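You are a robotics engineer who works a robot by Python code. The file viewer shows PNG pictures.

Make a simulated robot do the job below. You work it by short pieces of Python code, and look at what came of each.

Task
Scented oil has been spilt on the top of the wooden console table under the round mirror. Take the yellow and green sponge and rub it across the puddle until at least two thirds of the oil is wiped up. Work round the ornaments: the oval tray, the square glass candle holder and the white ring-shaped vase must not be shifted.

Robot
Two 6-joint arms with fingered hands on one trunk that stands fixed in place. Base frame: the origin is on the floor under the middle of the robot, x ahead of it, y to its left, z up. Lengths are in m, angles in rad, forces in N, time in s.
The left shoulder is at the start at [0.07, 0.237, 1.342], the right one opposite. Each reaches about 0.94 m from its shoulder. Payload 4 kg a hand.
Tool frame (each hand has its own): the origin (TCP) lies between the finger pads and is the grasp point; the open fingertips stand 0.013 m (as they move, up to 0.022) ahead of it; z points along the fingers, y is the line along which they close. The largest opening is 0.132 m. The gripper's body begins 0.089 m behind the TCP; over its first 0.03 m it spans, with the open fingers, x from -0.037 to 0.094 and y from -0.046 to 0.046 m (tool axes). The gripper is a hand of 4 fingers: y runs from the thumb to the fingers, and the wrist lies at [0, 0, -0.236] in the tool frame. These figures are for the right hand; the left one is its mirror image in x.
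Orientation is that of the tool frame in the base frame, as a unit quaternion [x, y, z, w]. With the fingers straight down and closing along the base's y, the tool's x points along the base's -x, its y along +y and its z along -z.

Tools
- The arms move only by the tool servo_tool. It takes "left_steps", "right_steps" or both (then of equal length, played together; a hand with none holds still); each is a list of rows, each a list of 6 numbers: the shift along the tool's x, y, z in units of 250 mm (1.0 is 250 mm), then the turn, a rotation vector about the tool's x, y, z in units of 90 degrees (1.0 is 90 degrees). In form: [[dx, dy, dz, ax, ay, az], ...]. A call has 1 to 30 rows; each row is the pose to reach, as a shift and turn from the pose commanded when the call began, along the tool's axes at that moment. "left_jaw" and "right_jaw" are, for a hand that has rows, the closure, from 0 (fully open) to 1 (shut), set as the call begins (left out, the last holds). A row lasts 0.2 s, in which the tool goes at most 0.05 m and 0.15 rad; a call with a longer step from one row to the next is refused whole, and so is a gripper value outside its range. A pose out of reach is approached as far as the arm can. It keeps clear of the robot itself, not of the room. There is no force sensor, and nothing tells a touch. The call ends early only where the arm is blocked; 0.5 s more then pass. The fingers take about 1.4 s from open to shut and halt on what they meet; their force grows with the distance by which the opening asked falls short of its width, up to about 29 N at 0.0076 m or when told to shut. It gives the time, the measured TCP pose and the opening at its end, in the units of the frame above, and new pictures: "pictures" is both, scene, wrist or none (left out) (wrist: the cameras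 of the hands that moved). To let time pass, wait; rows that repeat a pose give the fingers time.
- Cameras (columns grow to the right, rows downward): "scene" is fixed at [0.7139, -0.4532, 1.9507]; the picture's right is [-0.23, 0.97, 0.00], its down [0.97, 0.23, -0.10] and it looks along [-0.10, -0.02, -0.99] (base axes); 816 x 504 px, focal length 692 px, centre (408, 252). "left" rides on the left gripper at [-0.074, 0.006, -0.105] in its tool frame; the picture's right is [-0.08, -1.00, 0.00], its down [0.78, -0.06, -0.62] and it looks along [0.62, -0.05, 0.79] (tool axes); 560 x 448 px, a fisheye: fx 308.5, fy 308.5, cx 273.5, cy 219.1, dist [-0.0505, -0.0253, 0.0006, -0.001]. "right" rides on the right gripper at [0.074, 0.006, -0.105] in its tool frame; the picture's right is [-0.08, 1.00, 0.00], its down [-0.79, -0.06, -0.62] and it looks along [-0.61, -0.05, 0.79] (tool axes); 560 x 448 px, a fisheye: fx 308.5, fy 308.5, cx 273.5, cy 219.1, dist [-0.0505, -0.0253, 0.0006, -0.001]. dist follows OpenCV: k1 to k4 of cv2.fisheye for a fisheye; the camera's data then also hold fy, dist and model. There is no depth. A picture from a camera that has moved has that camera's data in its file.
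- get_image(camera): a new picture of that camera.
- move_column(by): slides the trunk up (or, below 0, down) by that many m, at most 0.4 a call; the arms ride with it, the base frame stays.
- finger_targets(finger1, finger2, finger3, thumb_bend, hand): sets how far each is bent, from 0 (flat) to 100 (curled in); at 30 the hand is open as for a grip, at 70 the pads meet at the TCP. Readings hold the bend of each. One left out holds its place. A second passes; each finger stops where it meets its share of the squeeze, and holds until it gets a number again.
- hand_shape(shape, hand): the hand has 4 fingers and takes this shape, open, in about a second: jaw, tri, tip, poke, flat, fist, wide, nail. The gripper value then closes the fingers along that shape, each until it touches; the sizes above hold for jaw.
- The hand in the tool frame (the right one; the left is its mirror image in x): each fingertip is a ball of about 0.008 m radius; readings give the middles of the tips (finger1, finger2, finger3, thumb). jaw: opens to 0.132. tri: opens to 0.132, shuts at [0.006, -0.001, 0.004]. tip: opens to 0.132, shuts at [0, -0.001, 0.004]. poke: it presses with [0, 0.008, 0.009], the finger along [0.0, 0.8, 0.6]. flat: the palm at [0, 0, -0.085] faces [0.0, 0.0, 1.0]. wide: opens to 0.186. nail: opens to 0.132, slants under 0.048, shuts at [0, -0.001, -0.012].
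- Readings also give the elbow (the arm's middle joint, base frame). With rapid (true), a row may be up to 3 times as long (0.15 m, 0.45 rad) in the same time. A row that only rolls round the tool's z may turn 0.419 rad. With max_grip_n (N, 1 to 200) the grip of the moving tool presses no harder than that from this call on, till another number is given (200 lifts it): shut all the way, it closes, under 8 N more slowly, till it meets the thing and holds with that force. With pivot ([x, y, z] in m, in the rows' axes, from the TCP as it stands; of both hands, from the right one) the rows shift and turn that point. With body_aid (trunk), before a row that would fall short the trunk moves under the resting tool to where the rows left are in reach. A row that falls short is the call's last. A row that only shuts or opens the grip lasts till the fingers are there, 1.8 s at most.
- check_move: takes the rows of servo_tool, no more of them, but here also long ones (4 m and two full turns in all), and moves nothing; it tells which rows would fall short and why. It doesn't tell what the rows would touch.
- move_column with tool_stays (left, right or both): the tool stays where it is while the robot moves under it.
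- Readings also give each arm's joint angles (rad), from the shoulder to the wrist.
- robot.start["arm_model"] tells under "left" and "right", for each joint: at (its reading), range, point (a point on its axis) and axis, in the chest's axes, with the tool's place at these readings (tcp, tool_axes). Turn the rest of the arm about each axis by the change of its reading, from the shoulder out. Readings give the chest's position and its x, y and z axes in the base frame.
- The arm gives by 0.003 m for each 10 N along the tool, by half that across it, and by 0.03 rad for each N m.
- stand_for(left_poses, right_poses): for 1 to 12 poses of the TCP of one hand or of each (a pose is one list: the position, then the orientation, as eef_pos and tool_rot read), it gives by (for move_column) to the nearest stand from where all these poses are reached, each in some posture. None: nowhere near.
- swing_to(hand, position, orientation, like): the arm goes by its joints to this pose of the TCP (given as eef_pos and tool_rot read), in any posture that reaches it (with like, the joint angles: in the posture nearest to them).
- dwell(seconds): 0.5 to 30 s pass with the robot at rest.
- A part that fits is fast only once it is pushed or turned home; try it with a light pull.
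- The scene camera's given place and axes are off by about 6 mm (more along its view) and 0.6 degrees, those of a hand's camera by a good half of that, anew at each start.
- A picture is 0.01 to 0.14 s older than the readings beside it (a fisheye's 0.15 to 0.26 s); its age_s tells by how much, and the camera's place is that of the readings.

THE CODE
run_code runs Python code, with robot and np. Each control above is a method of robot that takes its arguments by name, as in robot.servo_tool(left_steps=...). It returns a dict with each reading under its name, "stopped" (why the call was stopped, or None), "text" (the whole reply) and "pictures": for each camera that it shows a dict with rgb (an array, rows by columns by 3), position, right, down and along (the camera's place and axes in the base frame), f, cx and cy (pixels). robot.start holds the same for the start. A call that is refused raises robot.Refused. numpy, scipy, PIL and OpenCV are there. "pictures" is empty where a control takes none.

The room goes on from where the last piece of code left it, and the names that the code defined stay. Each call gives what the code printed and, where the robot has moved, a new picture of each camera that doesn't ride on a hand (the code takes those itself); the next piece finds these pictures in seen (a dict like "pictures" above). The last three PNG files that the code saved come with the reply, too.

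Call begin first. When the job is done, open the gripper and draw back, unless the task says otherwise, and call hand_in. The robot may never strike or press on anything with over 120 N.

Request:
begin()

```text
The code runs in /workdir/runs/start0.
clock: 0.0
left_eef_pos: [0.6994, 0.2361, 0.9507]
left_tool_rot: [0.0, 1.0, -0.001, 0.0]
left_finger_gap: 0.1318
left_shape: jaw
left_bend: [30.0, 30.0, 30.0, 30.0]
left_fingertips: [[-0.0231, 0.0741, 0.004], [0.0001, 0.0743, 0.0049], [0.0225, 0.0735, 0.005], [-0.0008, -0.076, 0.0038]]
left_joint angles: [0.852, 0.0, 0.0, 0.977, 0.0, -1.829, 1.571]
left_elbow: [0.3634, 0.2357, 1.133]
right_eef_pos: [0.4445, -0.5127, 1.0928]
right_tool_rot: [-0.001, 1.0, 0.001, 0.001]
right_finger_gap: 0.132
right_shape: jaw
right_bend: [30.0, 30.0, 30.0, 30.0]
right_fingertips: [[0.0228, 0.0745, 0.0054], [0.0, 0.0743, 0.0052], [-0.0231, 0.0739, 0.0048], [0.0003, -0.076, 0.0041]]
right_joint angles: [-0.237, 1.838, 0.0, 1.876, 1.754, -1.265, -1.262]
right_elbow: [0.1254, -0.5828, 1.4289]
trunk travel left (down, up): [-0.825, 0.115]
chest position: [0.0002, -0.0006, 1.3419]
chest axes: [[1.0, -0.0005, -0.0003], [0.0005, 1.0, 0.0001], [0.0003, -0.0001, 1.0]]
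at 0 s; pictures: scene
```

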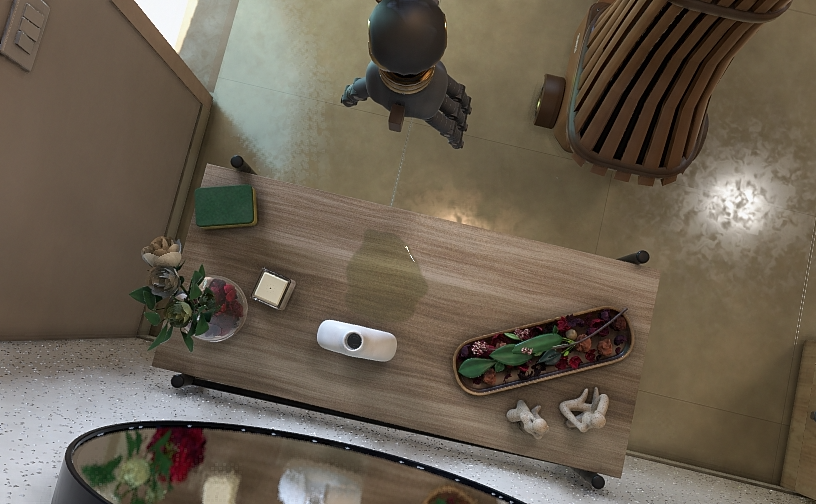

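```python
import numpy as np, cv2
from PIL import Image
s=robot.start
print(s.keys())
for k,v in s['pictures'].items():
    print(k,{a:b for a,b in v.items() if a!='rgb'})
print(s['arm_model'])
sc=s['pictures']['scene']
Image.fromarray(sc['rgb']).resize((1632,1008),Image.LANCZOS).save('scene0.png')
for c in ['left','right']:
    r=robot.get_image(camera=c)
    p=r['pictures'][c]
    print({a:b for a,b in p.items() if a!='rgb'})
    Image.fromarray(p['rgb']).save(c+'0.png')
```

```text
dict_keys(['stopped', 'text', 'clock', 'left_eef_pos', 'left_tool_rot', 'left_finger_gap', 'left_shape', 'left_bend', 'left_fingertips', 'left_joint angles', 'left_elbow', 'right_eef_pos', 'right_tool_rot', 'right_finger_gap', 'right_shape', 'right_bend', 'right_fingertips', 'right_joint angles', 'right_elbow', 'trunk travel left (down, up)', 'chest position', 'chest axes', 'pictures', 'arm_model'])
scene {'position': array([ 0.7139, -0.4532,  1.9507]), 'right': array([-0.2329,  0.9725,  0.    ]), 'down': array([ 0.9673,  0.2317, -0.1033]), 'along': array([-0.1004, -0.0241, -0.9947]), 'f': 692.4, 'cx': 408.0, 'cy': 252.0, 'age_s': 0.078}
right {'position': array([ 0.3708, -0.5079,  1.1969]), 'right': array([7.76e-02, 9.97e-01, 4.00e-04]), 'down': array([ 0.785 , -0.0614,  0.6165]), 'along': array([ 0.6147, -0.0476, -0.7874]), 'f': 308.5, 'cx': 273.5, 'cy': 219.1, 'fy': 308.5, 'dist': array([-0.0505, -0.0253,  0.0006, -0.001 ]), 'model': 'fisheye', 'age_s': 0.189}
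left {'position': array([0.7735, 0.2406, 1.0549]), 'right': array([ 0.0765, -0.997 ,  0.    ]), 'down': array([-0.7856, -0.0602,  0.6158]), 'along': array([-0.614 , -0.0471, -0.7878]), 'f': 308.5, 'cx': 273.5, 'cy': 219.1, 'fy': 308.5, 'dist': array([-0.0505, -0.0253,  0.0006, -0.001 ]), 'model': 'fisheye', 'age_s': 0.204}
{'left': {'at': [0.85242, 0.0, 0.0, 0.97738, 0.0, -1.8298, 1.5708], 'range': [[-1.15192, 2.96706], [-0.40143, 2.56563], [0.0, 0.0], [0.03491, 2.51327], [-2.86234, 2.86234], [-2.00713, 2.00713], [-3.00197, 3.00197]], 'point': [[0.0696, 0.1639, 0.0003], [0.0696, 0.2368, 0.0003], [0.1505, 0.2368, -0.0705], [0.36, 0.2368, -0.212], [0.4737, 0.2368, -0.2142], [0.6982, 0.2368, -0.1546], [0.6983, 0.2368, -0.2096]], 'axis': [[0.0, -1.0, 0.0001], [0.6579, 0.0001, 0.7531], [0.0, 0.0, 0.0], [0.0, -1.0, 0.0001], [-0.9666, 0.0, -0.2564], [0.0, -1.0, 0.0], [-0.0003, 0.0, 1.0]], 'slides': [False, False, False, False, False, False, False], 'tcp': [0.6983, 0.2368, -0.391], 'tool_axes': [[-1.0, 0.0, -0.0003], [0.0, 1.0, 0.0], [0.0003, 0.0, -1.0]]}, 'right': {'at': [-0.23649, 1.83748, 0.0, 1.87605, 1.7544, -1.26554, -1.26205], 'range': [[-1.15192, 2.96706], [-0.40143, 2.56563], [0.0, 0.0], [0.03491, 2.51327], [-2.86234, 2.86234], [-2.00713, 2.00713], [-3.00197, 3.00197]], 'point': [[0.0696, -0.1637, 0.0003], [0.0696, -0.2366, 0.0003], [0.0762, -0.3403, 0.0279], [0.1221, -0.5823, 0.0849], [0.2324, -0.5794, 0.0575], [0.4435, -0.5121, -0.0123], [0.4435, -0.5121, -0.0673]], 'axis': [[0.0, -1.0, 0.0001], [-0.9722, 0.0, 0.234], [0.0, 0.0, 0.0], [0.2258, 0.2637, 0.9378], [0.9088, 0.2898, -0.3003], [0.3039, -0.9527, 0.0001], [0.0003, 0.0, -1.0]], 'slides': [False, False, False, False, False, False, False], 'tcp': [0.4435, -0.5121, -0.2486], 'tool_axes': [[-1.0, 0.0, -0.0003], [0.0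, 1.0, 0.0], [0.0003, 0.0, -1.0]]}}
{'position': array([0.7735, 0.2406, 1.0549]), 'right': array([ 0.0765, -0.997 ,  0.    ]), 'down': array([-0.7856, -0.0602,  0.6158]), 'along': array([-0.614 , -0.0471, -0.7878]), 'f': 308.5, 'cx': 273.5, 'cy': 219.1, 'fy': 308.5, 'dist': array([-0.0505, -0.0253,  0.0006, -0.001 ]), 'model': 'fisheye', 'age_s': 0.204}
{'position': array([ 0.3708, -0.5079,  1.1969]), 'right': array([7.76e-02, 9.97e-01, 4.00e-04]), 'down': array([ 0.785 , -0.0614,  0.6165]), 'along': array([ 0.6147, -0.0476, -0.7874]), 'f': 308.5, 'cx': 273.5, 'cy': 219.1, 'fy': 308.5, 'dist': array([-0.0505, -0.0253,  0.0006, -0.001 ]), 'model': 'fisheye', 'age_s': 0.189}
at 0 s; pictures: scene0.png, left0.png, right0.png
```

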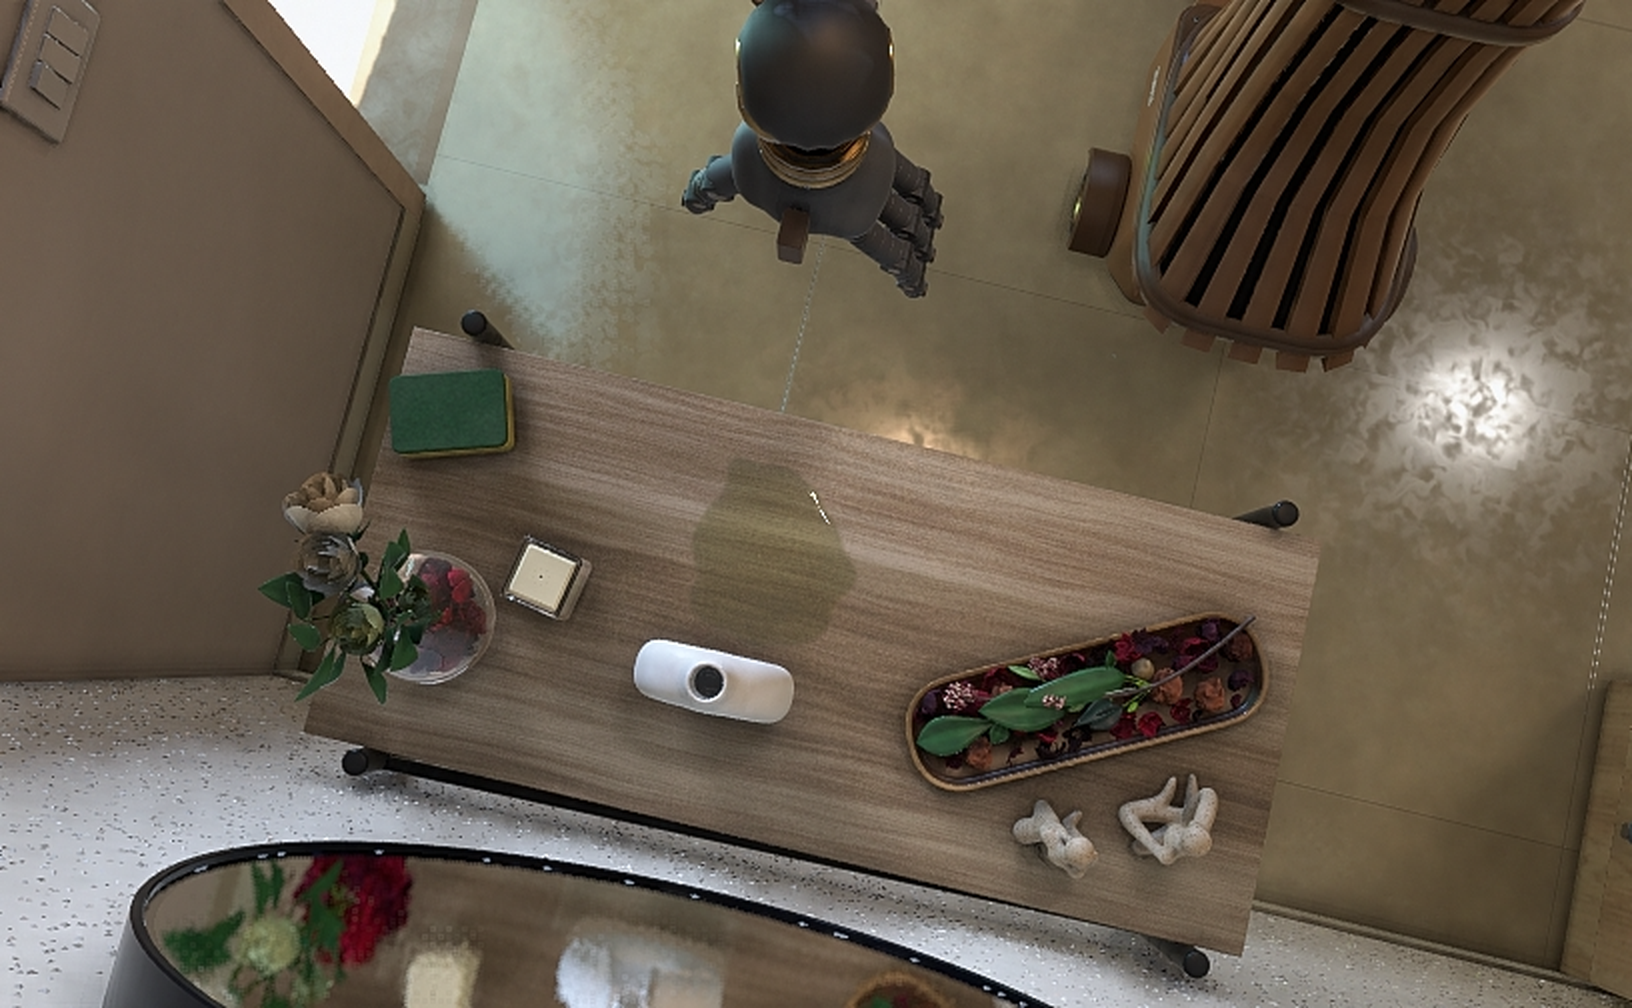

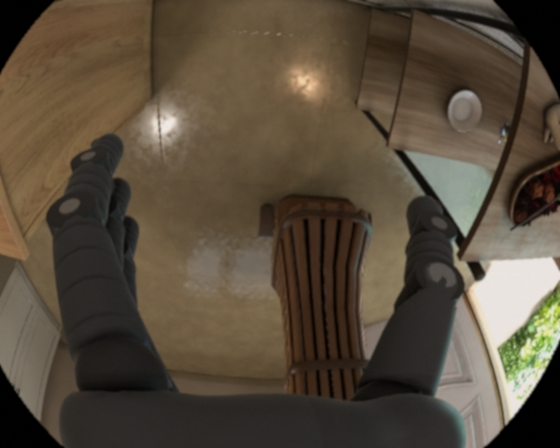

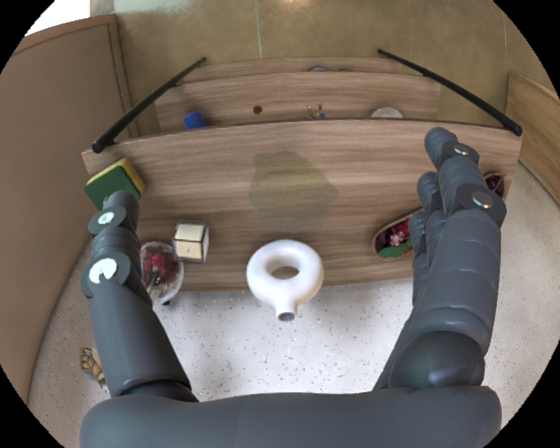

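```python
from scipy.spatial.transform import Rotation as R
def ray(p,u,v):
    if p.get('model')=='fisheye':
        K=np.array([[p['f'],0,p['cx']],[0,p['fy'],p['cy']],[0,0,1.]])
        xd=(u-p['cx'])/p['f']; yd=(v-p['cy'])/p['fy']; td=np.hypot(xd,yd)
        k=p['dist']; th=td
        for i in range(30):
            f=th*(1+k[0]*th**2+k[1]*th**4+k[2]*th**6+k[3]*th**8)-td
            df=1+3*k[0]*th**2+5*k[1]*th**4+7*k[2]*th**6+9*k[3]*th**8
            th-=f/df
        d=np.array([np.sin(th)*xd/max(td,1e-9),np.sin(th)*yd/max(td,1e-9),np.cos(th)])
    else:
        d=np.array([(u-p['cx'])/p['f'],(v-p['cy'])/p['f'],1.])
    w=d[0]*np.array(p['right'])+d[1]*np.array(p['down'])+d[2]*np.array(p['along'])
    return np.array(p['position']),w/np.linalg.norm(w)
def proj(p,X):
    X=np.atleast_2d(X)-np.array(p['position'])
    x=X@np.array(p['right']);y=X@np.array(p['down']);z=X@np.array(p['along'])
    if p.get('model')=='fisheye':
        r=np.hypot(x,y);th=np.arctan2(r,z);k=p['dist']
        td=th*(1+k[0]*th**2+k[1]*th**4+k[2]*th**6+k[3]*th**8)
        return np.stack([p['cx']+p['f']*td*x/np.maximum(r,1e-9),p['cy']+p['fy']*td*y/np.maximum(r,1e-9)],1)
    return np.stack([p['cx']+p['f']*x/z,p['cy']+p['f']*y/z],1)
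def onz(p,u,v,z):
    o,d=ray(p,u,v); return o+d*(z-o[2])/d[2]
def tri(*obs):
    A=np.zeros((3,3));b=np.zeros(3);rs=[]
    for p,u,v in obs:
        o,d=ray(p,u,v);M=np.eye(3)-np.outer(d,d);A+=M;b+=M@o;rs.append((o,M))
    X=np.linalg.solve(A,b)
    return X,[round(float(np.linalg.norm(M@(X-o))),4) for o,M in rs]
def crop(p,box,k,name):
    im=Image.fromarray(p['rgb']).crop(box); im=im.resize((im.width*k,im.height*k),Image.BICUBIC); im.save(name)
np.set_printoptions(precision=4,suppress=True)
r0=s['pictures']['right']
crop(r0,(60,120,340,340),5,'a.png')
crop(sc,(130,140,430,380),5,'b.png')
crop(r0,(340,90,560,300),5,'c.png')
```

```text
at 0 s; pictures: a.png, b.png, c.png
```

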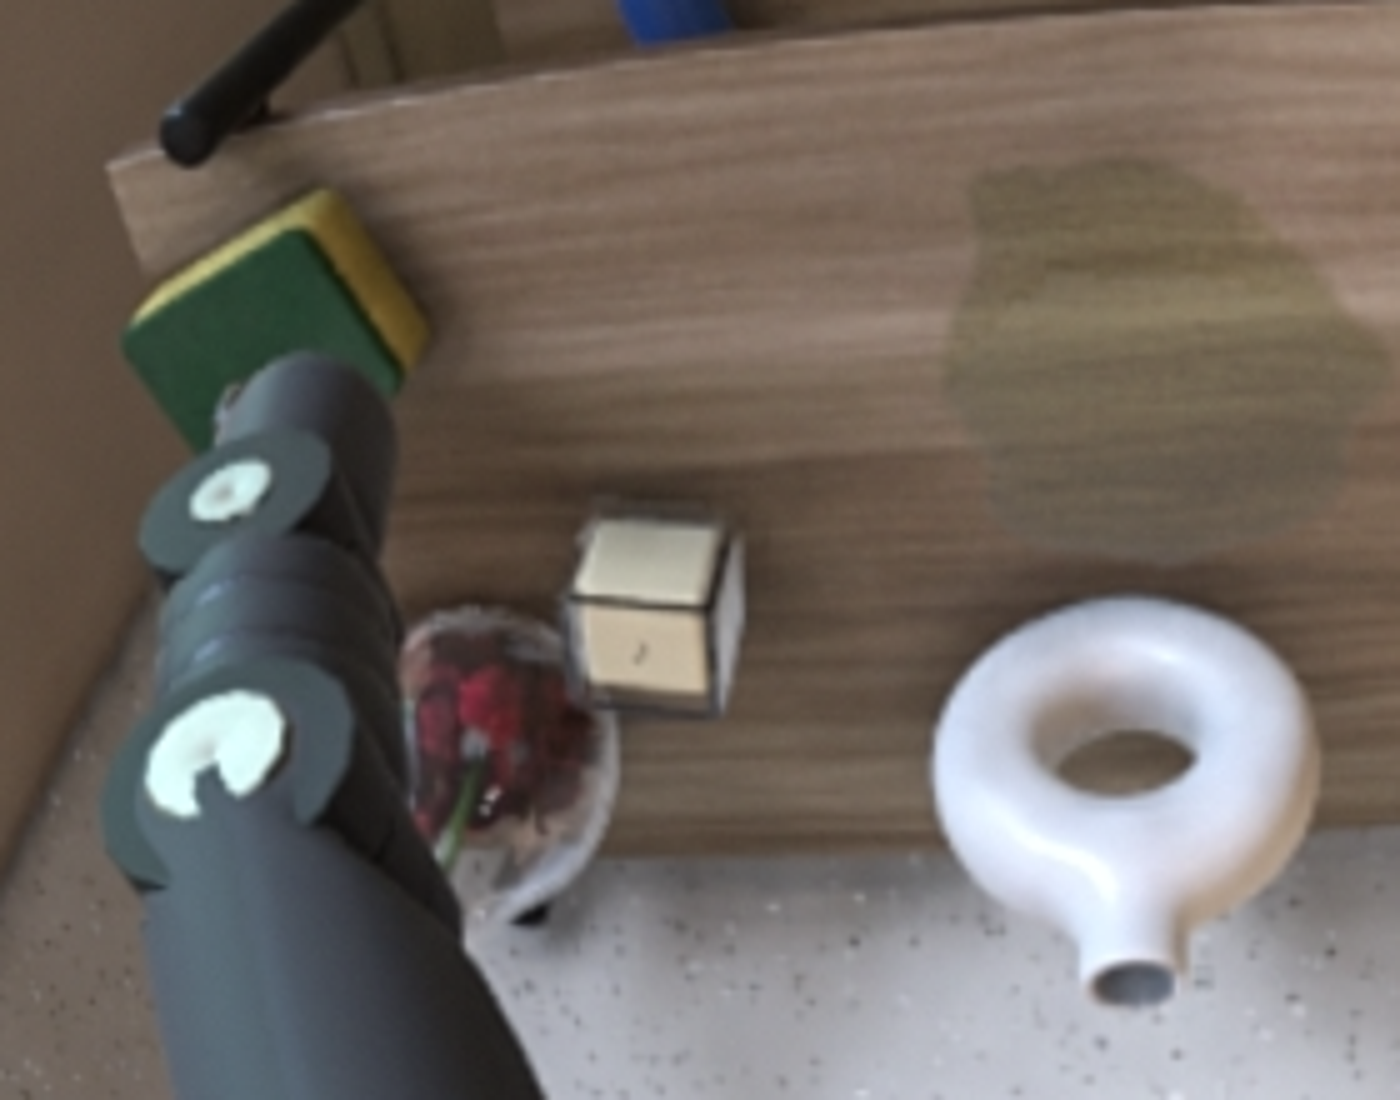

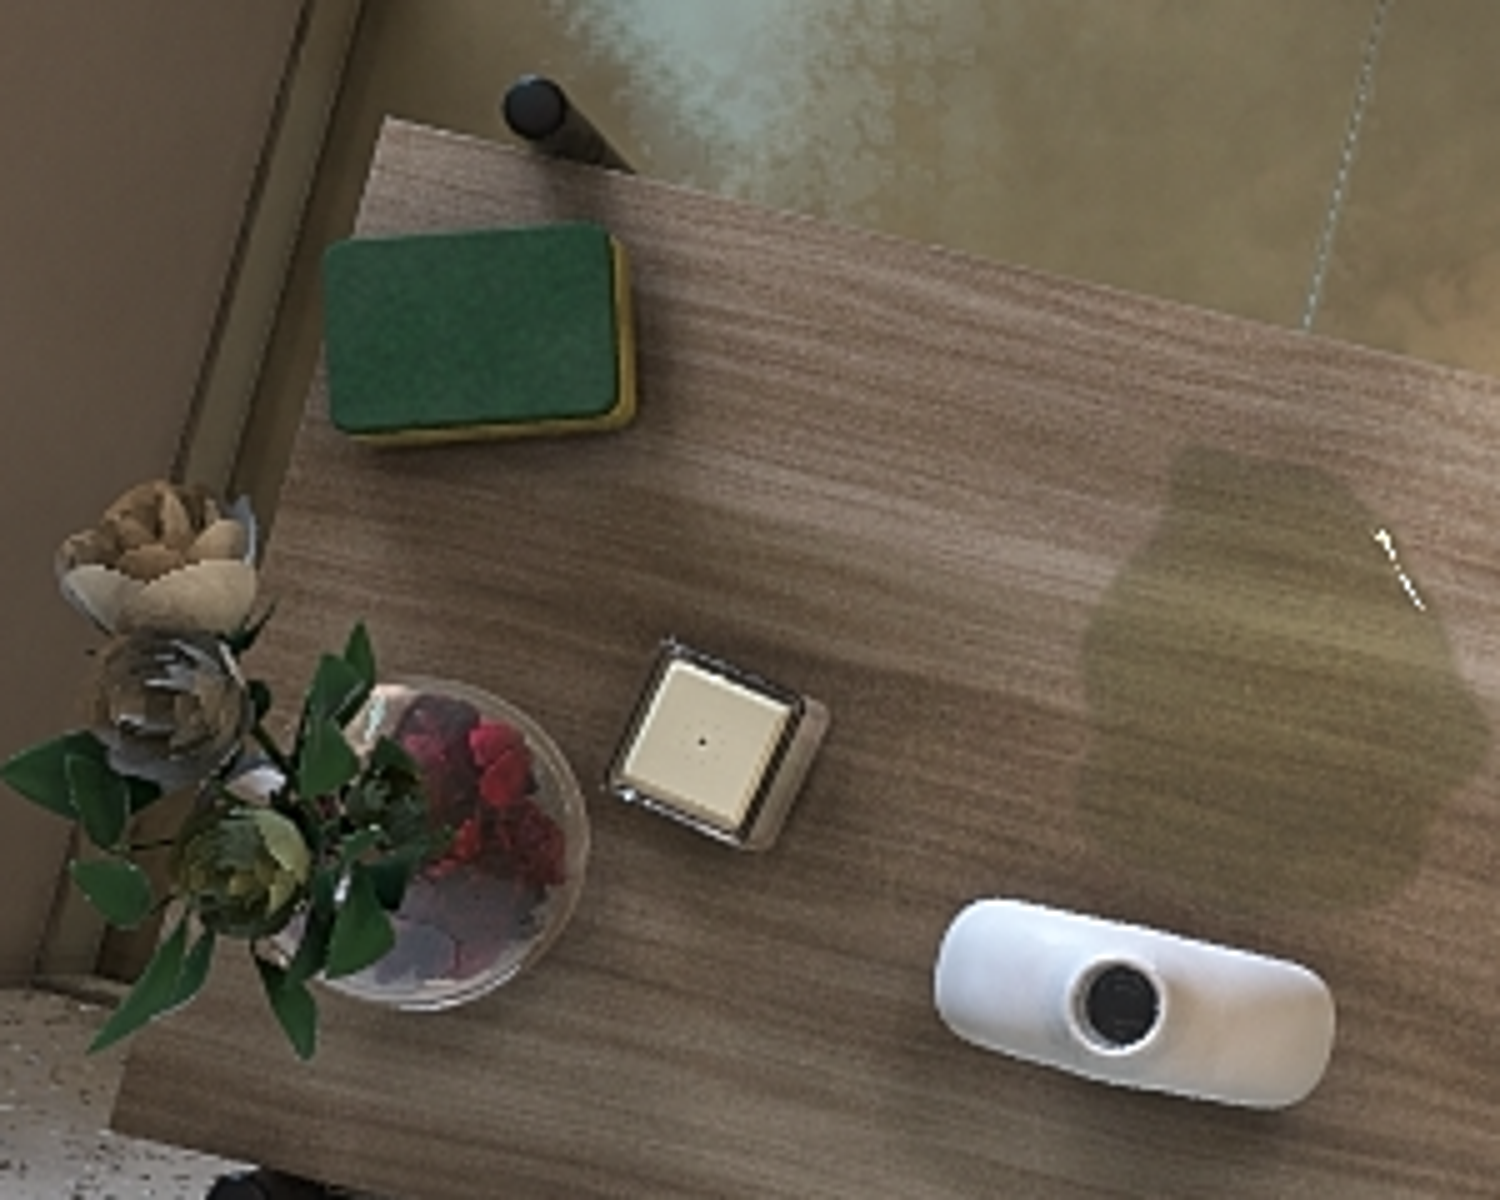

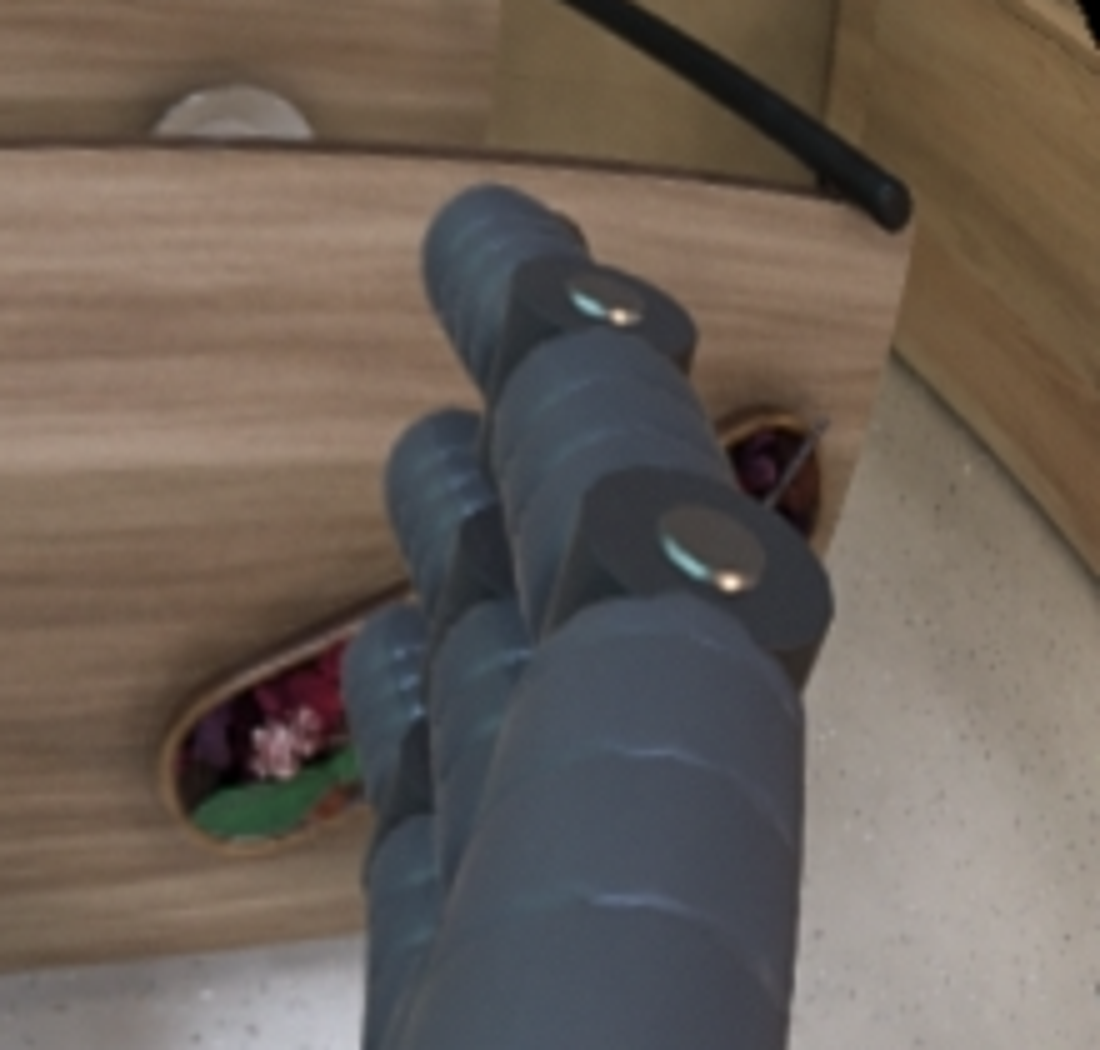

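```python
A=lambda x,y:(r0,60+x/5-.5,120+y/5-.5)
B=lambda x,y:(sc,130+x/5-.5,140+y/5-.5)
C=lambda x,y:(r0,340+x/5-.5,90+y/5-.5)
S=lambda x,y:(sc,x/2-.5,y/2-.5)
for n,o in dict(corner=(A(107,165),B(386,117)),post=(A(185,135),B(533,105)),
  sp1=(A(297,226),B(607,222)),sp2=(A(118,340),B(322,243)),sp3=(A(404,378),B(618,413)),sp3b=(A(432,335),B(636,420)),
  wick=(A(640,655),B(702,742)),vase=(A(1133,983),B(1118,1004)),pud=(A(975,175),B(1178,450)),pud2=(A(1385,370),B(1492,740)),
  post2=(C(890,205),S(1285,513)),corner2=(C(915,210),S(1320,543)),twig=(C(828,420),S(1253,618))).items():
    print(n,*tri(*o))
```

```text
corner [ 0.525  -0.8568  0.7773] [0.0014, 0.0014]
post [ 0.5131 -0.8018  0.7986] [0.001, 0.001]
sp1 [ 0.5481 -0.764   0.8077] [0.0002, 0.0002]
sp2 [ 0.5775 -0.8542  0.8107] [0.0005, 0.0005]
sp3 [ 0.6096 -0.7445  0.8057] [0.0004, 0.0004]
sp3b [ 0.6086 -0.7435  0.781 ] [0.0004, 0.0004]
wick [ 0.7101 -0.6817  0.8335] [0.0018, 0.0018]
vase [ 0.7554 -0.522   0.9397] [0.003, 0.003]
pud [ 0.5747 -0.5575  0.7736] [0.0048, 0.0048]
pud2 [ 0.6462 -0.4313  0.7886] [0.0038, 0.0038]
post2 [ 0.5107 -0.1006  0.817 ] [0.0067, 0.0067]
corner2 [ 0.5218 -0.0575  0.7914] [0.0094, 0.0094]
twig [ 0.6009 -0.1068  0.8144] [0.0075, 0.0075]
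at 0 s; pictures: none, as the robot has not moved
```

```python
ZT=0.778
for n,pt,z in [('wallfloor',S(425,200),0),('wallfloor',S(355,470),0),('wallfloor',S(310,670),0),
 ('tab',S(413,327),ZT),('tab',S(1320,543),ZT),('tab',S(1243,955),ZT),('tab',S(304,732),ZT),
 ('sp',B(320,241),.808),('sp',B(608,220),.808),('sp',B(620,414),.808),('sp',B(333,437),.808),
 ('vase',B(935,980),.85),('vase',B(1335,1030),.85),('vase',B(1150,922),.85),('vase',B(1120,1085),.85),
 ('candle',B(830,710),ZT),('candle',B(765,853),ZT),('tray',S(906,725),.80),('tray',S(940,683),.80),('tray',S(1220,612),.80),
 ('flower',B(160,480),1.0),('flower',B(160,480),1.1),('flower',B(160,480),1.2),
 ('pud',B(1180,448),ZT),('pud',B(1330,468),ZT),('pud',B(1492,740),ZT),('pud',B(1400,900),ZT),('pud',B(1300,918),ZT),('pud',B(1090,850),ZT),('pud',B(1085,640),ZT)]:
    print(n,onz(*pt,z))
def topdown(p,z,name=None,x0=.48,x1=.92,y0=-.92,y1=-.02,k=1600):
    xs=np.arange(x0,x1,1/k);ys=np.arange(y0,y1,1/k)
    X,Y=np.meshgrid(xs,ys,indexing='ij')
    uv=proj(p,np.stack([X.ravel(),Y.ravel(),np.full(X.size,z)],1)).reshape(*X.shape,2).astype(np.float32)
    im=cv2.remap(np.ascontiguousarray(p['rgb']),uv[...,0],uv[...,1],cv2.INTER_CUBIC)
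    raw=im.copy()
    for x in np.arange(np.ceil(x0/.05)*.05,x1,.05):
        r=int((x-x0)*k);cv2.line(im,(0,r),(15,r),(255,255,0),1);cv2.putText(im,'%.2f'%x,(17,r+4),0,.4,(255,255,0),1)
        for y in np.arange(np.ceil(y0/.05)*.05,y1,.05): cv2.circle(im,(int((y-y0)*k),r),1,(0,255,255),-1)
    for y in np.arange(np.ceil(y0/.05)*.05,y1,.05):
        c=int((y-y0)*k);cv2.putText(im,'%.2f'%y,(c-20,12),0,.4,(255,255,0),1)
    if name: Image.fromarray(im).save(name)
    return raw
topdown(sc,ZT,'a.png');topdown(r0,ZT,'b.png');
```

```text
wallfloor [ 0.2171 -1.1565  0.    ]
wallfloor [ 0.6212 -1.15    0.    ]
wallfloor [ 0.9079 -1.1361 -0.    ]
tab [ 0.5266 -0.8566  0.778 ]
tab [ 0.5276 -0.0588  0.778 ]
tab [ 0.8762 -0.0536  0.778 ]
tab [ 0.8813 -0.8547  0.778 ]
sp [ 0.5769 -0.8556  0.808 ]
sp [ 0.5475 -0.7636  0.808 ]
sp [ 0.6101 -0.7429  0.808 ]
sp [ 0.6399 -0.8339  0.808 ]
vase [ 0.7653 -0.5895  0.85  ]
vase [ 0.7511 -0.463   0.85  ]
vase [ 0.7318 -0.5278  0.85  ]
vase [ 0.7835 -0.5248  0.85  ]
candle [ 0.6888 -0.6554  0.778 ]
candle [ 0.7408 -0.6647  0.778 ]
tray [ 0.7575 -0.3676  0.8   ]
tray [ 0.7176 -0.3481  0.8   ]
tray [ 0.6067 -0.1355  0.8   ]
flower [ 0.6751 -0.8133  1.    ]
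flower [ 0.6791 -0.7754  1.1   ]
flower [ 0.6832 -0.7375  1.2   ]
pud [ 0.5742 -0.5614  0.778 ]
pud [ 0.569  -0.5099  0.778 ]
pud [ 0.6465 -0.4348  0.778 ]
pud [ 0.7062 -0.4525  0.778 ]
pud [ 0.7199 -0.4839  0.778 ]
pud [ 0.7142 -0.5582  0.778 ]
pud [ 0.6456 -0.577   0.778 ]
at 0 s; pictures: a.png, b.png
```

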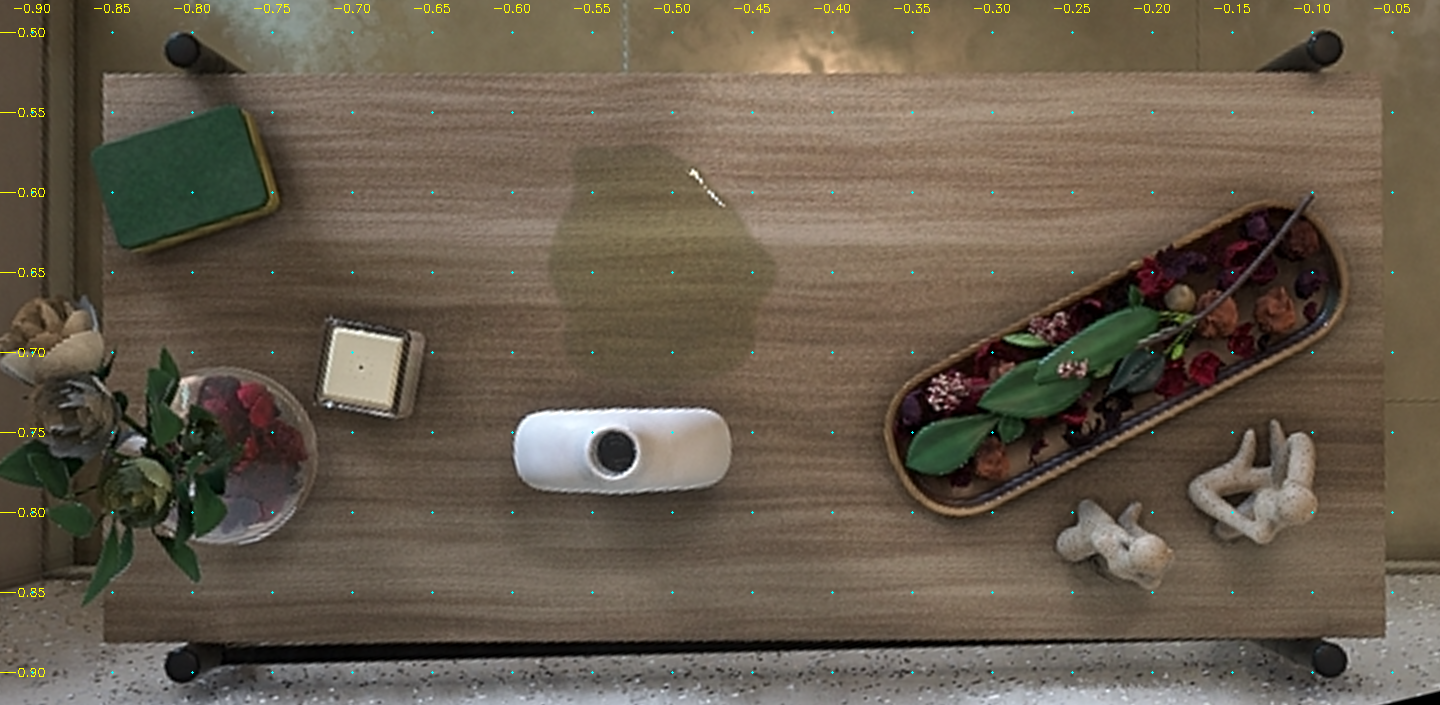

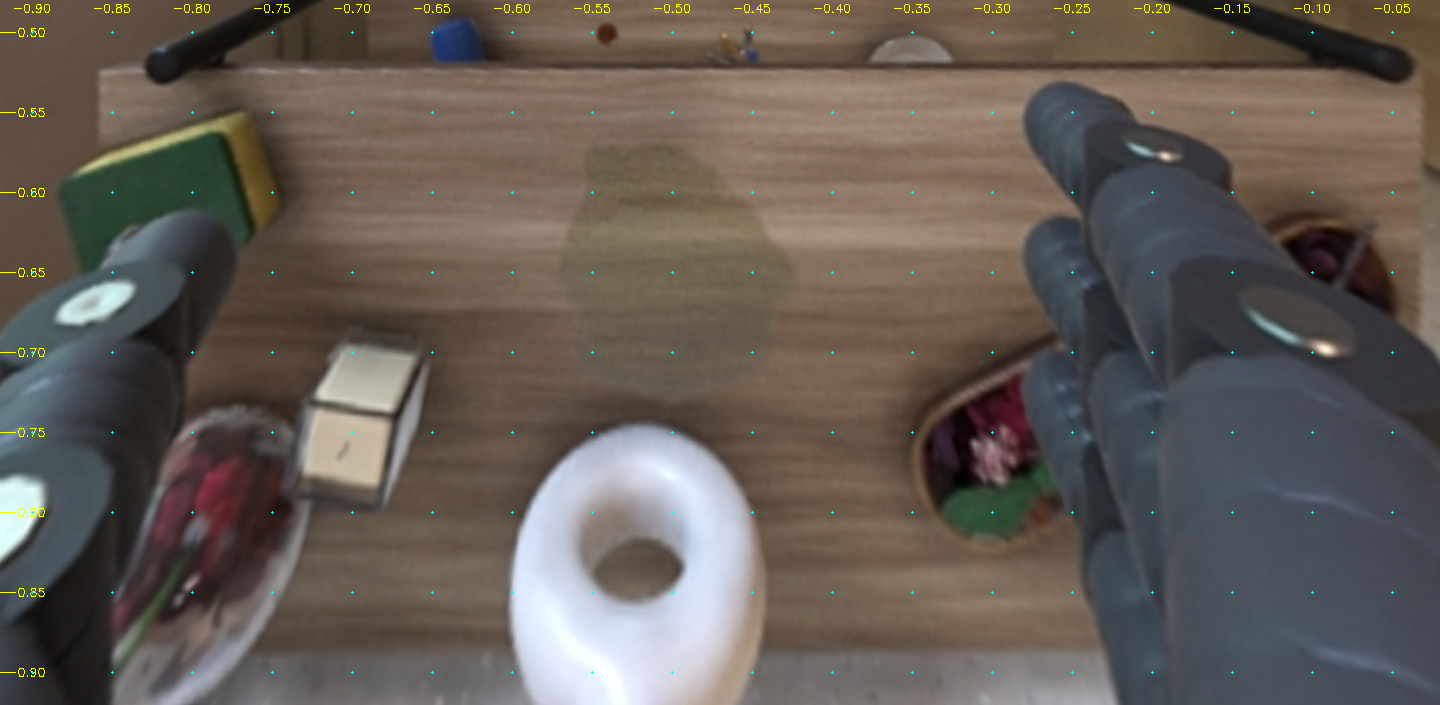

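```python
last=s
CMD=[np.array(s['right_eef_pos']),R.from_quat([0,1,0,0])]
def Rz(deg): return R.from_euler('z',deg,degrees=True)*R.from_quat([0,1,0,0])
def rows_to(wps,step=.03,astep=.1,hold=0):
    p0,q0=CMD; rows=[]; pp,pq=p0,q0
    for p,q in wps:
        p=np.array(p,float); q=pq if q is None else q
        rv=(pq.inv()*q).as_rotvec()
        n=max(1,int(np.ceil(np.linalg.norm(p-pp)/step-1e-6)),int(np.ceil(np.linalg.norm(rv)/astep-1e-6)))
        for i in range(1,n+1):
            pi=pp+(p-pp)*i/n; qi=pq*R.from_rotvec(rv*i/n)
            rows.append(list(q0.inv().apply(pi-p0)/.25)+list((q0.inv()*qi).as_rotvec()/(np.pi/2)))
        pp,pq=p,q
    rows+= [rows[-1]]*hold
    return [[float(a) for a in r] for r in rows],pp,pq
def show(r):
    q=R.from_quat(r['right_tool_rot'])
    print('t',r['clock'],'stopped',r['stopped'],'pos',np.array(r['right_eef_pos']),'err',np.array(r['right_eef_pos'])-CMD[0],'rerr',(q*CMD[1].inv()).as_rotvec(),'gap',r['right_finger_gap'],'elbow',r['right_elbow'])
def go(wps,step=.03,astep=.1,hold=0,**kw):
    global last
    rows,pp,pq=rows_to(wps,step,astep,hold)
    r=robot.servo_tool(right_steps=rows,**kw)
    CMD[0],CMD[1]=pp,pq; last=r; show(r)
    if r['stopped']: print(r['text'])
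    return r
def chk(wps,**kw):
    rows,_,_=rows_to(wps,step=.2,astep=.5)
    r=robot.check_move(right_steps=rows); print(r['text'])
def snap(c='right',name=None,k=2):
    p=robot.get_image(camera=c)['pictures'][c]
    if name: Image.fromarray(p['rgb']).resize((p['rgb'].shape[1]*k,p['rgb'].shape[0]*k),Image.BICUBIC).save(name)
    return p
chk([((.45,-.76,1.05),Rz(0)),((.594,-.80,.9),Rz(18)),((.594,-.80,.80),Rz(18)),((.6,-.6,.9),Rz(0)),((.68,-.5,.80),Rz(0))])
go([((.45,-.76,1.06),Rz(0))])
r1=snap('right','a.png')
print(last['right_joint angles'])
```

```text
right hand would fall short: row 3, 4, 5, 6, 7, 8 (row 3: joint 1 at its end (1 is at the shoulder); short by 0.064 m and 0.105 rad; the last pose is in reach with the trunk moved by -0.1 m; with body_aid the robot looks for a place from which the rows are in reach)
right fingertips at the last pose, as now bent (base frame): [[0.656, -0.425, 0.796], [0.679, -0.425, 0.796], [0.702, -0.425, 0.796], [0.679, -0.574, 0.797]]
t 3.1 stopped None pos [ 0.4448 -0.7615  1.0606] err [-0.0052 -0.0015  0.0006] rerr [ 0.002 -0.002  0.   ] gap 0.132 elbow [0.192, -0.5644, 1.4231]
[-0.771, 1.981, 0.0, 0.986, 2.33, -1.134, -2.162]
at 3 s; pictures: scene, a.png
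```

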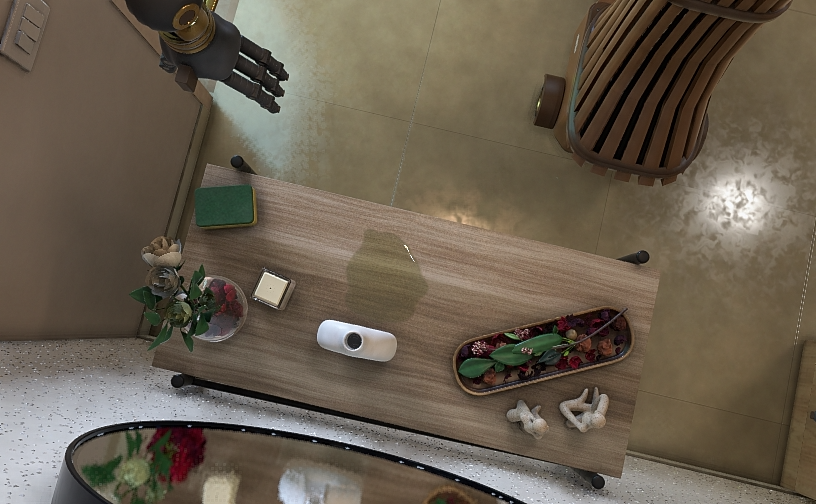

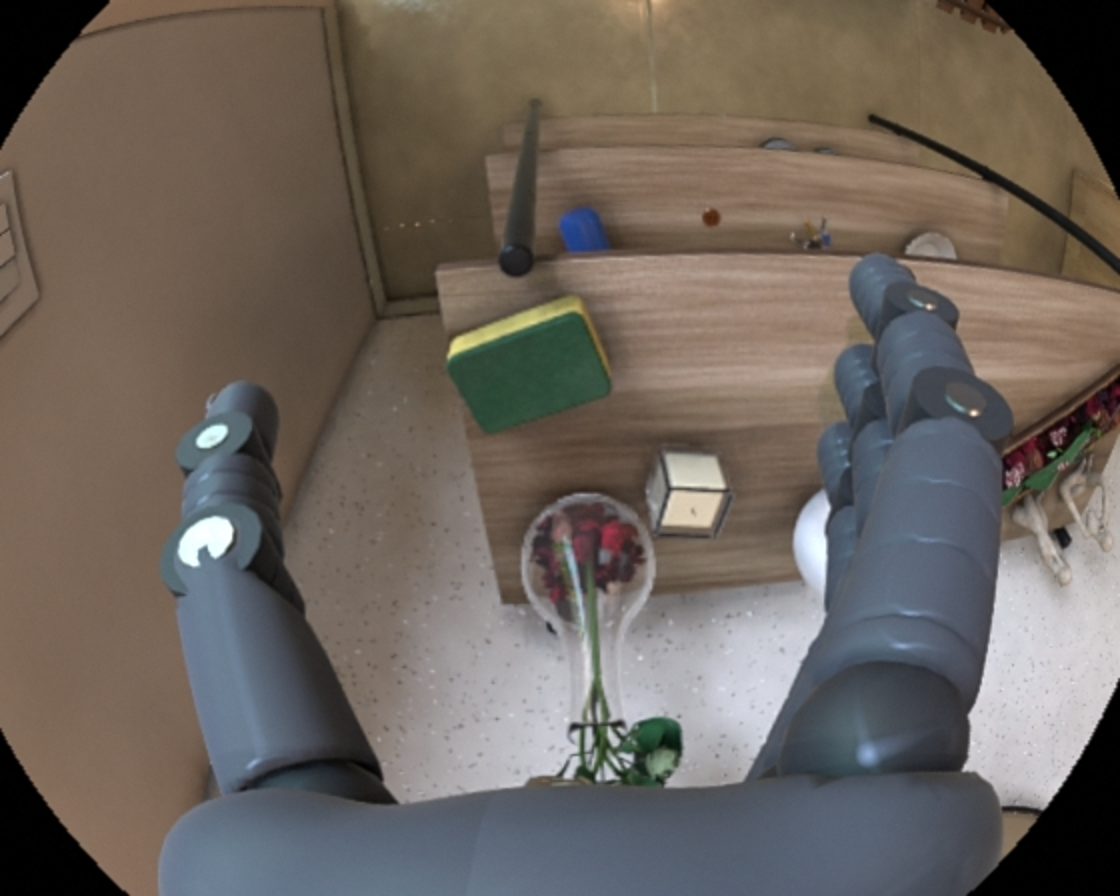

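```python
def pose(p,q): return [float(a) for a in list(p)+list(q.as_quat())]
for yaw in [18,-72,108]:
    r=robot.stand_for(right_poses=[pose((.594,-.80,.795),Rz(yaw)),pose((.594,-.80,.90),Rz(yaw)),pose((.68,-.55,.795),Rz(0)),pose((.68,-.45,.795),Rz(0)),pose((.58,-.5,.795),Rz(0))])
    print(yaw,r['text'])
l0=s['pictures']['left']
print(onz(l0,152,95,0),onz(sc,805,340,0),onz(sc,785,500,0))
print(last['text'])
crop(r1,(200,110,380,260),6,'a.png')
crop(r1,(220,300,400,420),6,'b.png')
```

```text
18 by: None
-72 by: None
108 by: None
[0.4926 0.6654 0.    ] [0.4991 0.6364 0.    ] [0.9394 0.6593 0.    ]
clock: 3.1
left_eef_pos: [0.6989, 0.2356, 0.951]
left_tool_rot: [0.001, 1.0, -0.001, 0.0]
left_finger_gap: 0.1318
left_shape: jaw
left_bend: [30.0, 30.0, 30.0, 30.0]
left_fingertips: [[-0.0231, 0.0741, 0.004], [0.0001, 0.0743, 0.0049], [0.0225, 0.0735, 0.005], [-0.0008, -0.076, 0.0038]]
left_joint angles: [0.853, -0.002, 0.0, 0.976, -0.002, -1.829, 1.569]
left_elbow: [0.3605, 0.2369, 1.1278]
right_eef_pos: [0.4448, -0.7615, 1.0606]
right_tool_rot: [0.0, 1.0, 0.001, 0.001]
right_finger_gap: 0.132
right_shape: jaw
right_bend: [30.0, 30.0, 30.0, 30.0]
right_fingertips: [[0.0228, 0.0745, 0.0054], [0.0, 0.0743, 0.0052], [-0.0231, 0.0739, 0.0048], [0.0003, -0.076, 0.0041]]
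right_joint angles: [-0.771, 1.981, 0.0, 0.986, 2.33, -1.134, -2.162]
right_elbow: [0.192, -0.5644, 1.4231]
right joints allow a turn about the tool's z of: [5.061, -0.698]
trunk travel left (down, up): [-0.825, 0.115]
chest position: [-0.0001, -0.0009, 1.3419]
chest axes: [[1.0, 0.0006, 0.0], [-0.0006, 1.0, 0.0003], [0.0, -0.0003, 1.0]]
at 3 s; pictures: scene, a.png, b.png
```

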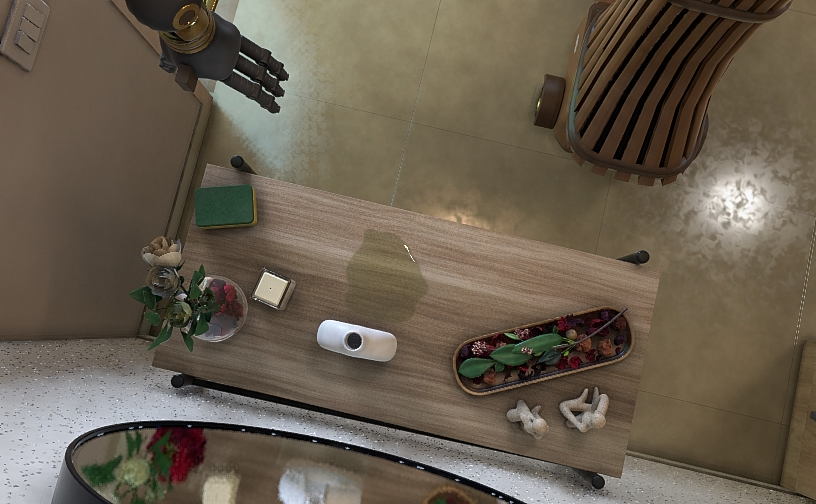

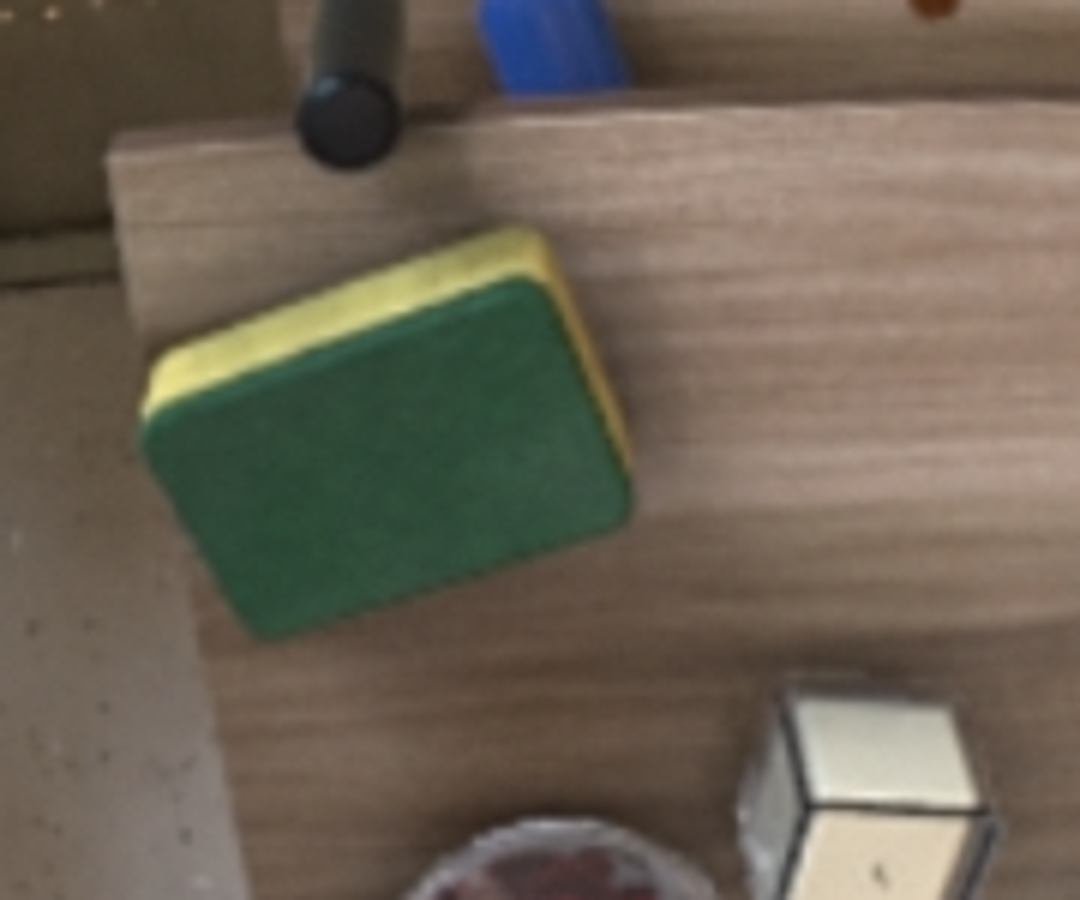

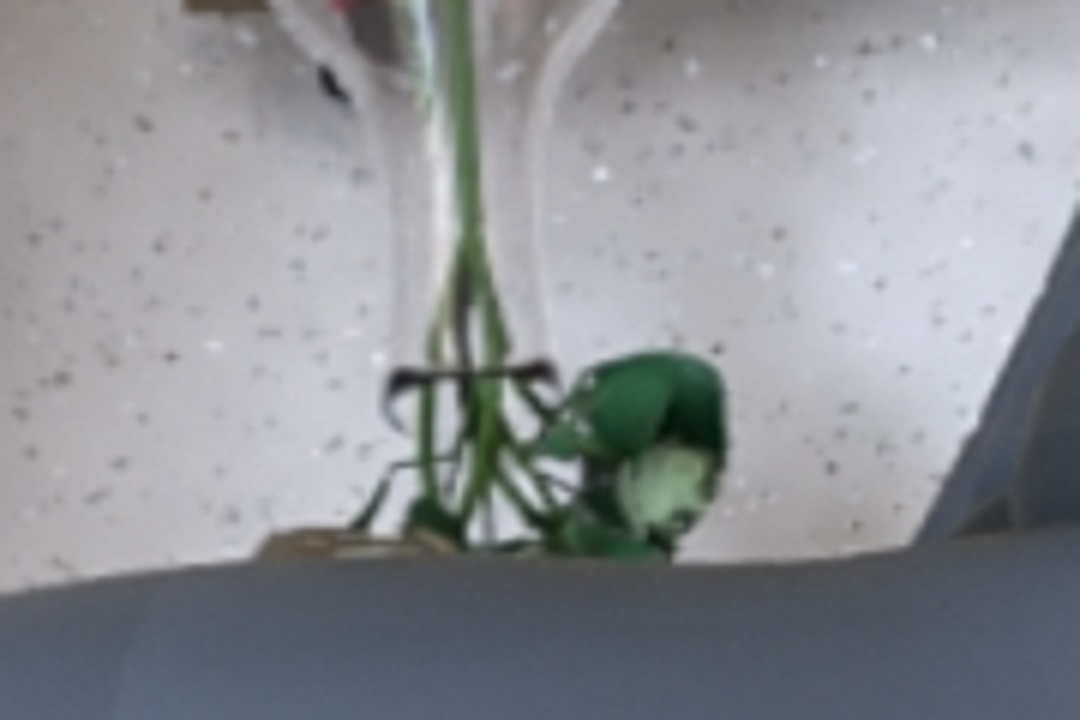

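```python
from scipy.optimize import least_squares
M=s['arm_model']['right']
AX=np.array(M['axis']);PT=np.array(M['point']);AT=np.array(M['at']);RG=np.array(M['range'])
T0=np.array(M['tool_axes']).T
idx=[0,1,3,4,5,6]
def fk(q):
    Rm=np.eye(3);t=np.zeros(3);pts=[]
    for i in range(7):
        pts.append(Rm@PT[i]+t)
        if i==2: continue
        Ri=R.from_rotvec(AX[i]/np.linalg.norm(AX[i])*(q[i]-AT[i])).as_matrix()
        t=t+Rm@(PT[i]-Ri@PT[i]);Rm=Rm@Ri
    return Rm@np.array(M['tcp'])+t,Rm@T0,np.array(pts)
print(fk(last['right_joint angles'])[0]+last['chest position'],last['right_eef_pos'])
def ik(p,Q,h,q0):
    def f(x):
        q=np.zeros(7);q[idx]=x;a,b,_=fk(q)
        return np.r_[a+[0,0,h]-p,.2*R.from_matrix(b@Q.as_matrix().T).as_rotvec()]
    r=least_squares(f,np.clip(np.array(q0)[idx],RG[idx,0]+1e-3,RG[idx,1]-1e-3),bounds=(RG[idx,0],RG[idx,1]))
    q=np.zeros(7);q[idx]=r.x
    return q,np.linalg.norm(r.fun),fk(q)[2]+[0,0,h]
def Q(yaw,tilt): return Rz(yaw)*R.from_euler('y',-tilt,degrees=True)
print(Q(-72,25).as_matrix())
for tilt in [15,20,25,30]:
  for h in [1.0,1.1,1.2]:
    for q0 in [last['right_joint angles'],[1.3,.8,0,.6,0,-1.3,0]]:
        q,e,pts=ik(np.array([.594,-.80,.81]),Q(-72,tilt),h,q0)
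        print(tilt,h,q.round(2),round(e,4),pts[3].round(2),pts[5].round(2))
```

```text
[ 0.4431 -0.7629  1.0617] [0.4448, -0.7615, 1.0606]
[[-0.2801  0.9511  0.1306]
 [ 0.8619  0.309  -0.4019]
 [-0.4226 -0.     -0.9063]]
15 1.0 [-1.15  2.32  0.    0.5   2.69 -1.11 -0.98] 0.0144 [ 0.31 -0.5   1.07] [ 0.56 -0.73  1.04]
15 1.0 [ 1.52  0.79  0.    0.18 -0.08 -1.45 -1.1 ] 0.0085 [ 0.32 -0.49  1.02] [ 0.57 -0.73  1.04]
15 1.1 [-1.15  2.27  0.    0.77  2.59 -0.8  -0.87] 0.0312 [ 0.29 -0.51  1.17] [ 0.54 -0.71  1.04]
15 1.1 [ 1.32  0.79  0.    0.18  0.05 -1.3  -1.07] 0.0098 [ 0.32 -0.49  1.07] [ 0.56 -0.73  1.04]
15 1.2 [-1.15  2.2   0.    1.01  2.41 -0.49 -0.7 ] 0.0692 [ 0.28 -0.53  1.26] [ 0.5  -0.69  1.06]
15 1.2 [ 1.12  0.76  0.    0.18  0.17 -1.12 -1.04] 0.0209 [ 0.32 -0.48  1.12] [ 0.55 -0.72  1.04]
20 1.0 [-1.15  2.34  0.    0.52  2.63 -1.06 -0.93] 0.0036 [ 0.31 -0.49  1.07] [ 0.56 -0.72  1.03]
20 1.0 [ 1.35  0.79  0.    0.41 -0.01 -1.52 -1.07] 0.0 [ 0.32 -0.49  0.98] [ 0.57 -0.72  1.03]
20 1.1 [-1.15  2.28  0.    0.8   2.5  -0.74 -0.79] 0.0221 [ 0.3  -0.51  1.17] [ 0.54 -0.71  1.03]
20 1.1 [ 1.21  0.78  0.    0.34  0.08 -1.34 -1.03] 0.0 [ 0.32 -0.49  1.04] [ 0.57 -0.72  1.03]
20 1.2 [-1.15  2.21  0.    1.04  2.26 -0.45 -0.56] 0.063 [ 0.28 -0.52  1.26] [ 0.5  -0.69  1.05]
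20 1.2 [ 1.12  0.75  0.    0.18  0.12 -1.08 -1.  ] 0.0103 [ 0.32 -0.48  1.11] [ 0.56 -0.71  1.03]
25 1.0 [-1.06  2.33  0.    0.68  2.45 -0.94 -0.81] 0.0 [ 0.3  -0.5   1.09] [ 0.56 -0.71  1.02]
25 1.0 [ 1.15  0.81  0.    0.68  0.08 -1.57 -1.01] 0.0 [ 0.31 -0.5   0.93] [ 0.56 -0.71  1.02]
25 1.1 [-1.15  2.29  0.    0.83  2.39 -0.69 -0.68] 0.0139 [ 0.3  -0.51  1.17] [ 0.55 -0.7   1.03]
25 1.1 [ 0.99  0.8   0.    0.63  0.16 -1.4  -0.95] 0.0 [ 0.3  -0.49  0.99] [ 0.56 -0.71  1.02]
25 1.2 [-1.15  2.22  0.    1.07  2.08 -0.41 -0.39] 0.0579 [ 0.28 -0.52  1.26] [ 0.5  -0.68  1.05]
25 1.2 [ 1.11  0.73  0.    0.18  0.06 -1.03 -0.96] 0.0001 [ 0.32 -0.48  1.11] [ 0.56 -0.71  1.02]
30 1.0 [-0.97  2.31  0.    0.84  2.23 -0.84 -0.63] 0.0 [ 0.29 -0.5   1.11] [ 0.56 -0.69  1.01]
30 1.0 [ 1.03  0.83  0.    0.84  0.11 -1.57 -0.95] 0.0 [ 0.29 -0.5   0.9 ] [ 0.56 -0.69  1.01]
30 1.1 [-1.15  2.31  0.    0.87  2.25 -0.64 -0.55] 0.0068 [ 0.3  -0.5   1.17] [ 0.55 -0.68  1.02]
30 1.1 [ 0.86  0.81  0.    0.79  0.17 -1.4  -0.87] 0.0 [ 0.28 -0.5   0.96] [ 0.56 -0.69  1.01]
30 1.2 [-1.15  2.22  0.    1.1   1.86 -0.39 -0.18] 0.0542 [ 0.28 -0.52  1.26] [ 0.5  -0.67  1.04]
30 1.2 [ 0.84  0.75  0.    0.56  0.13 -1.14 -0.85] 0.0 [ 0.29 -0.48  1.05] [ 0.56 -0.69  1.01]
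at 3 s; pictures: none, as the robot has not moved
```

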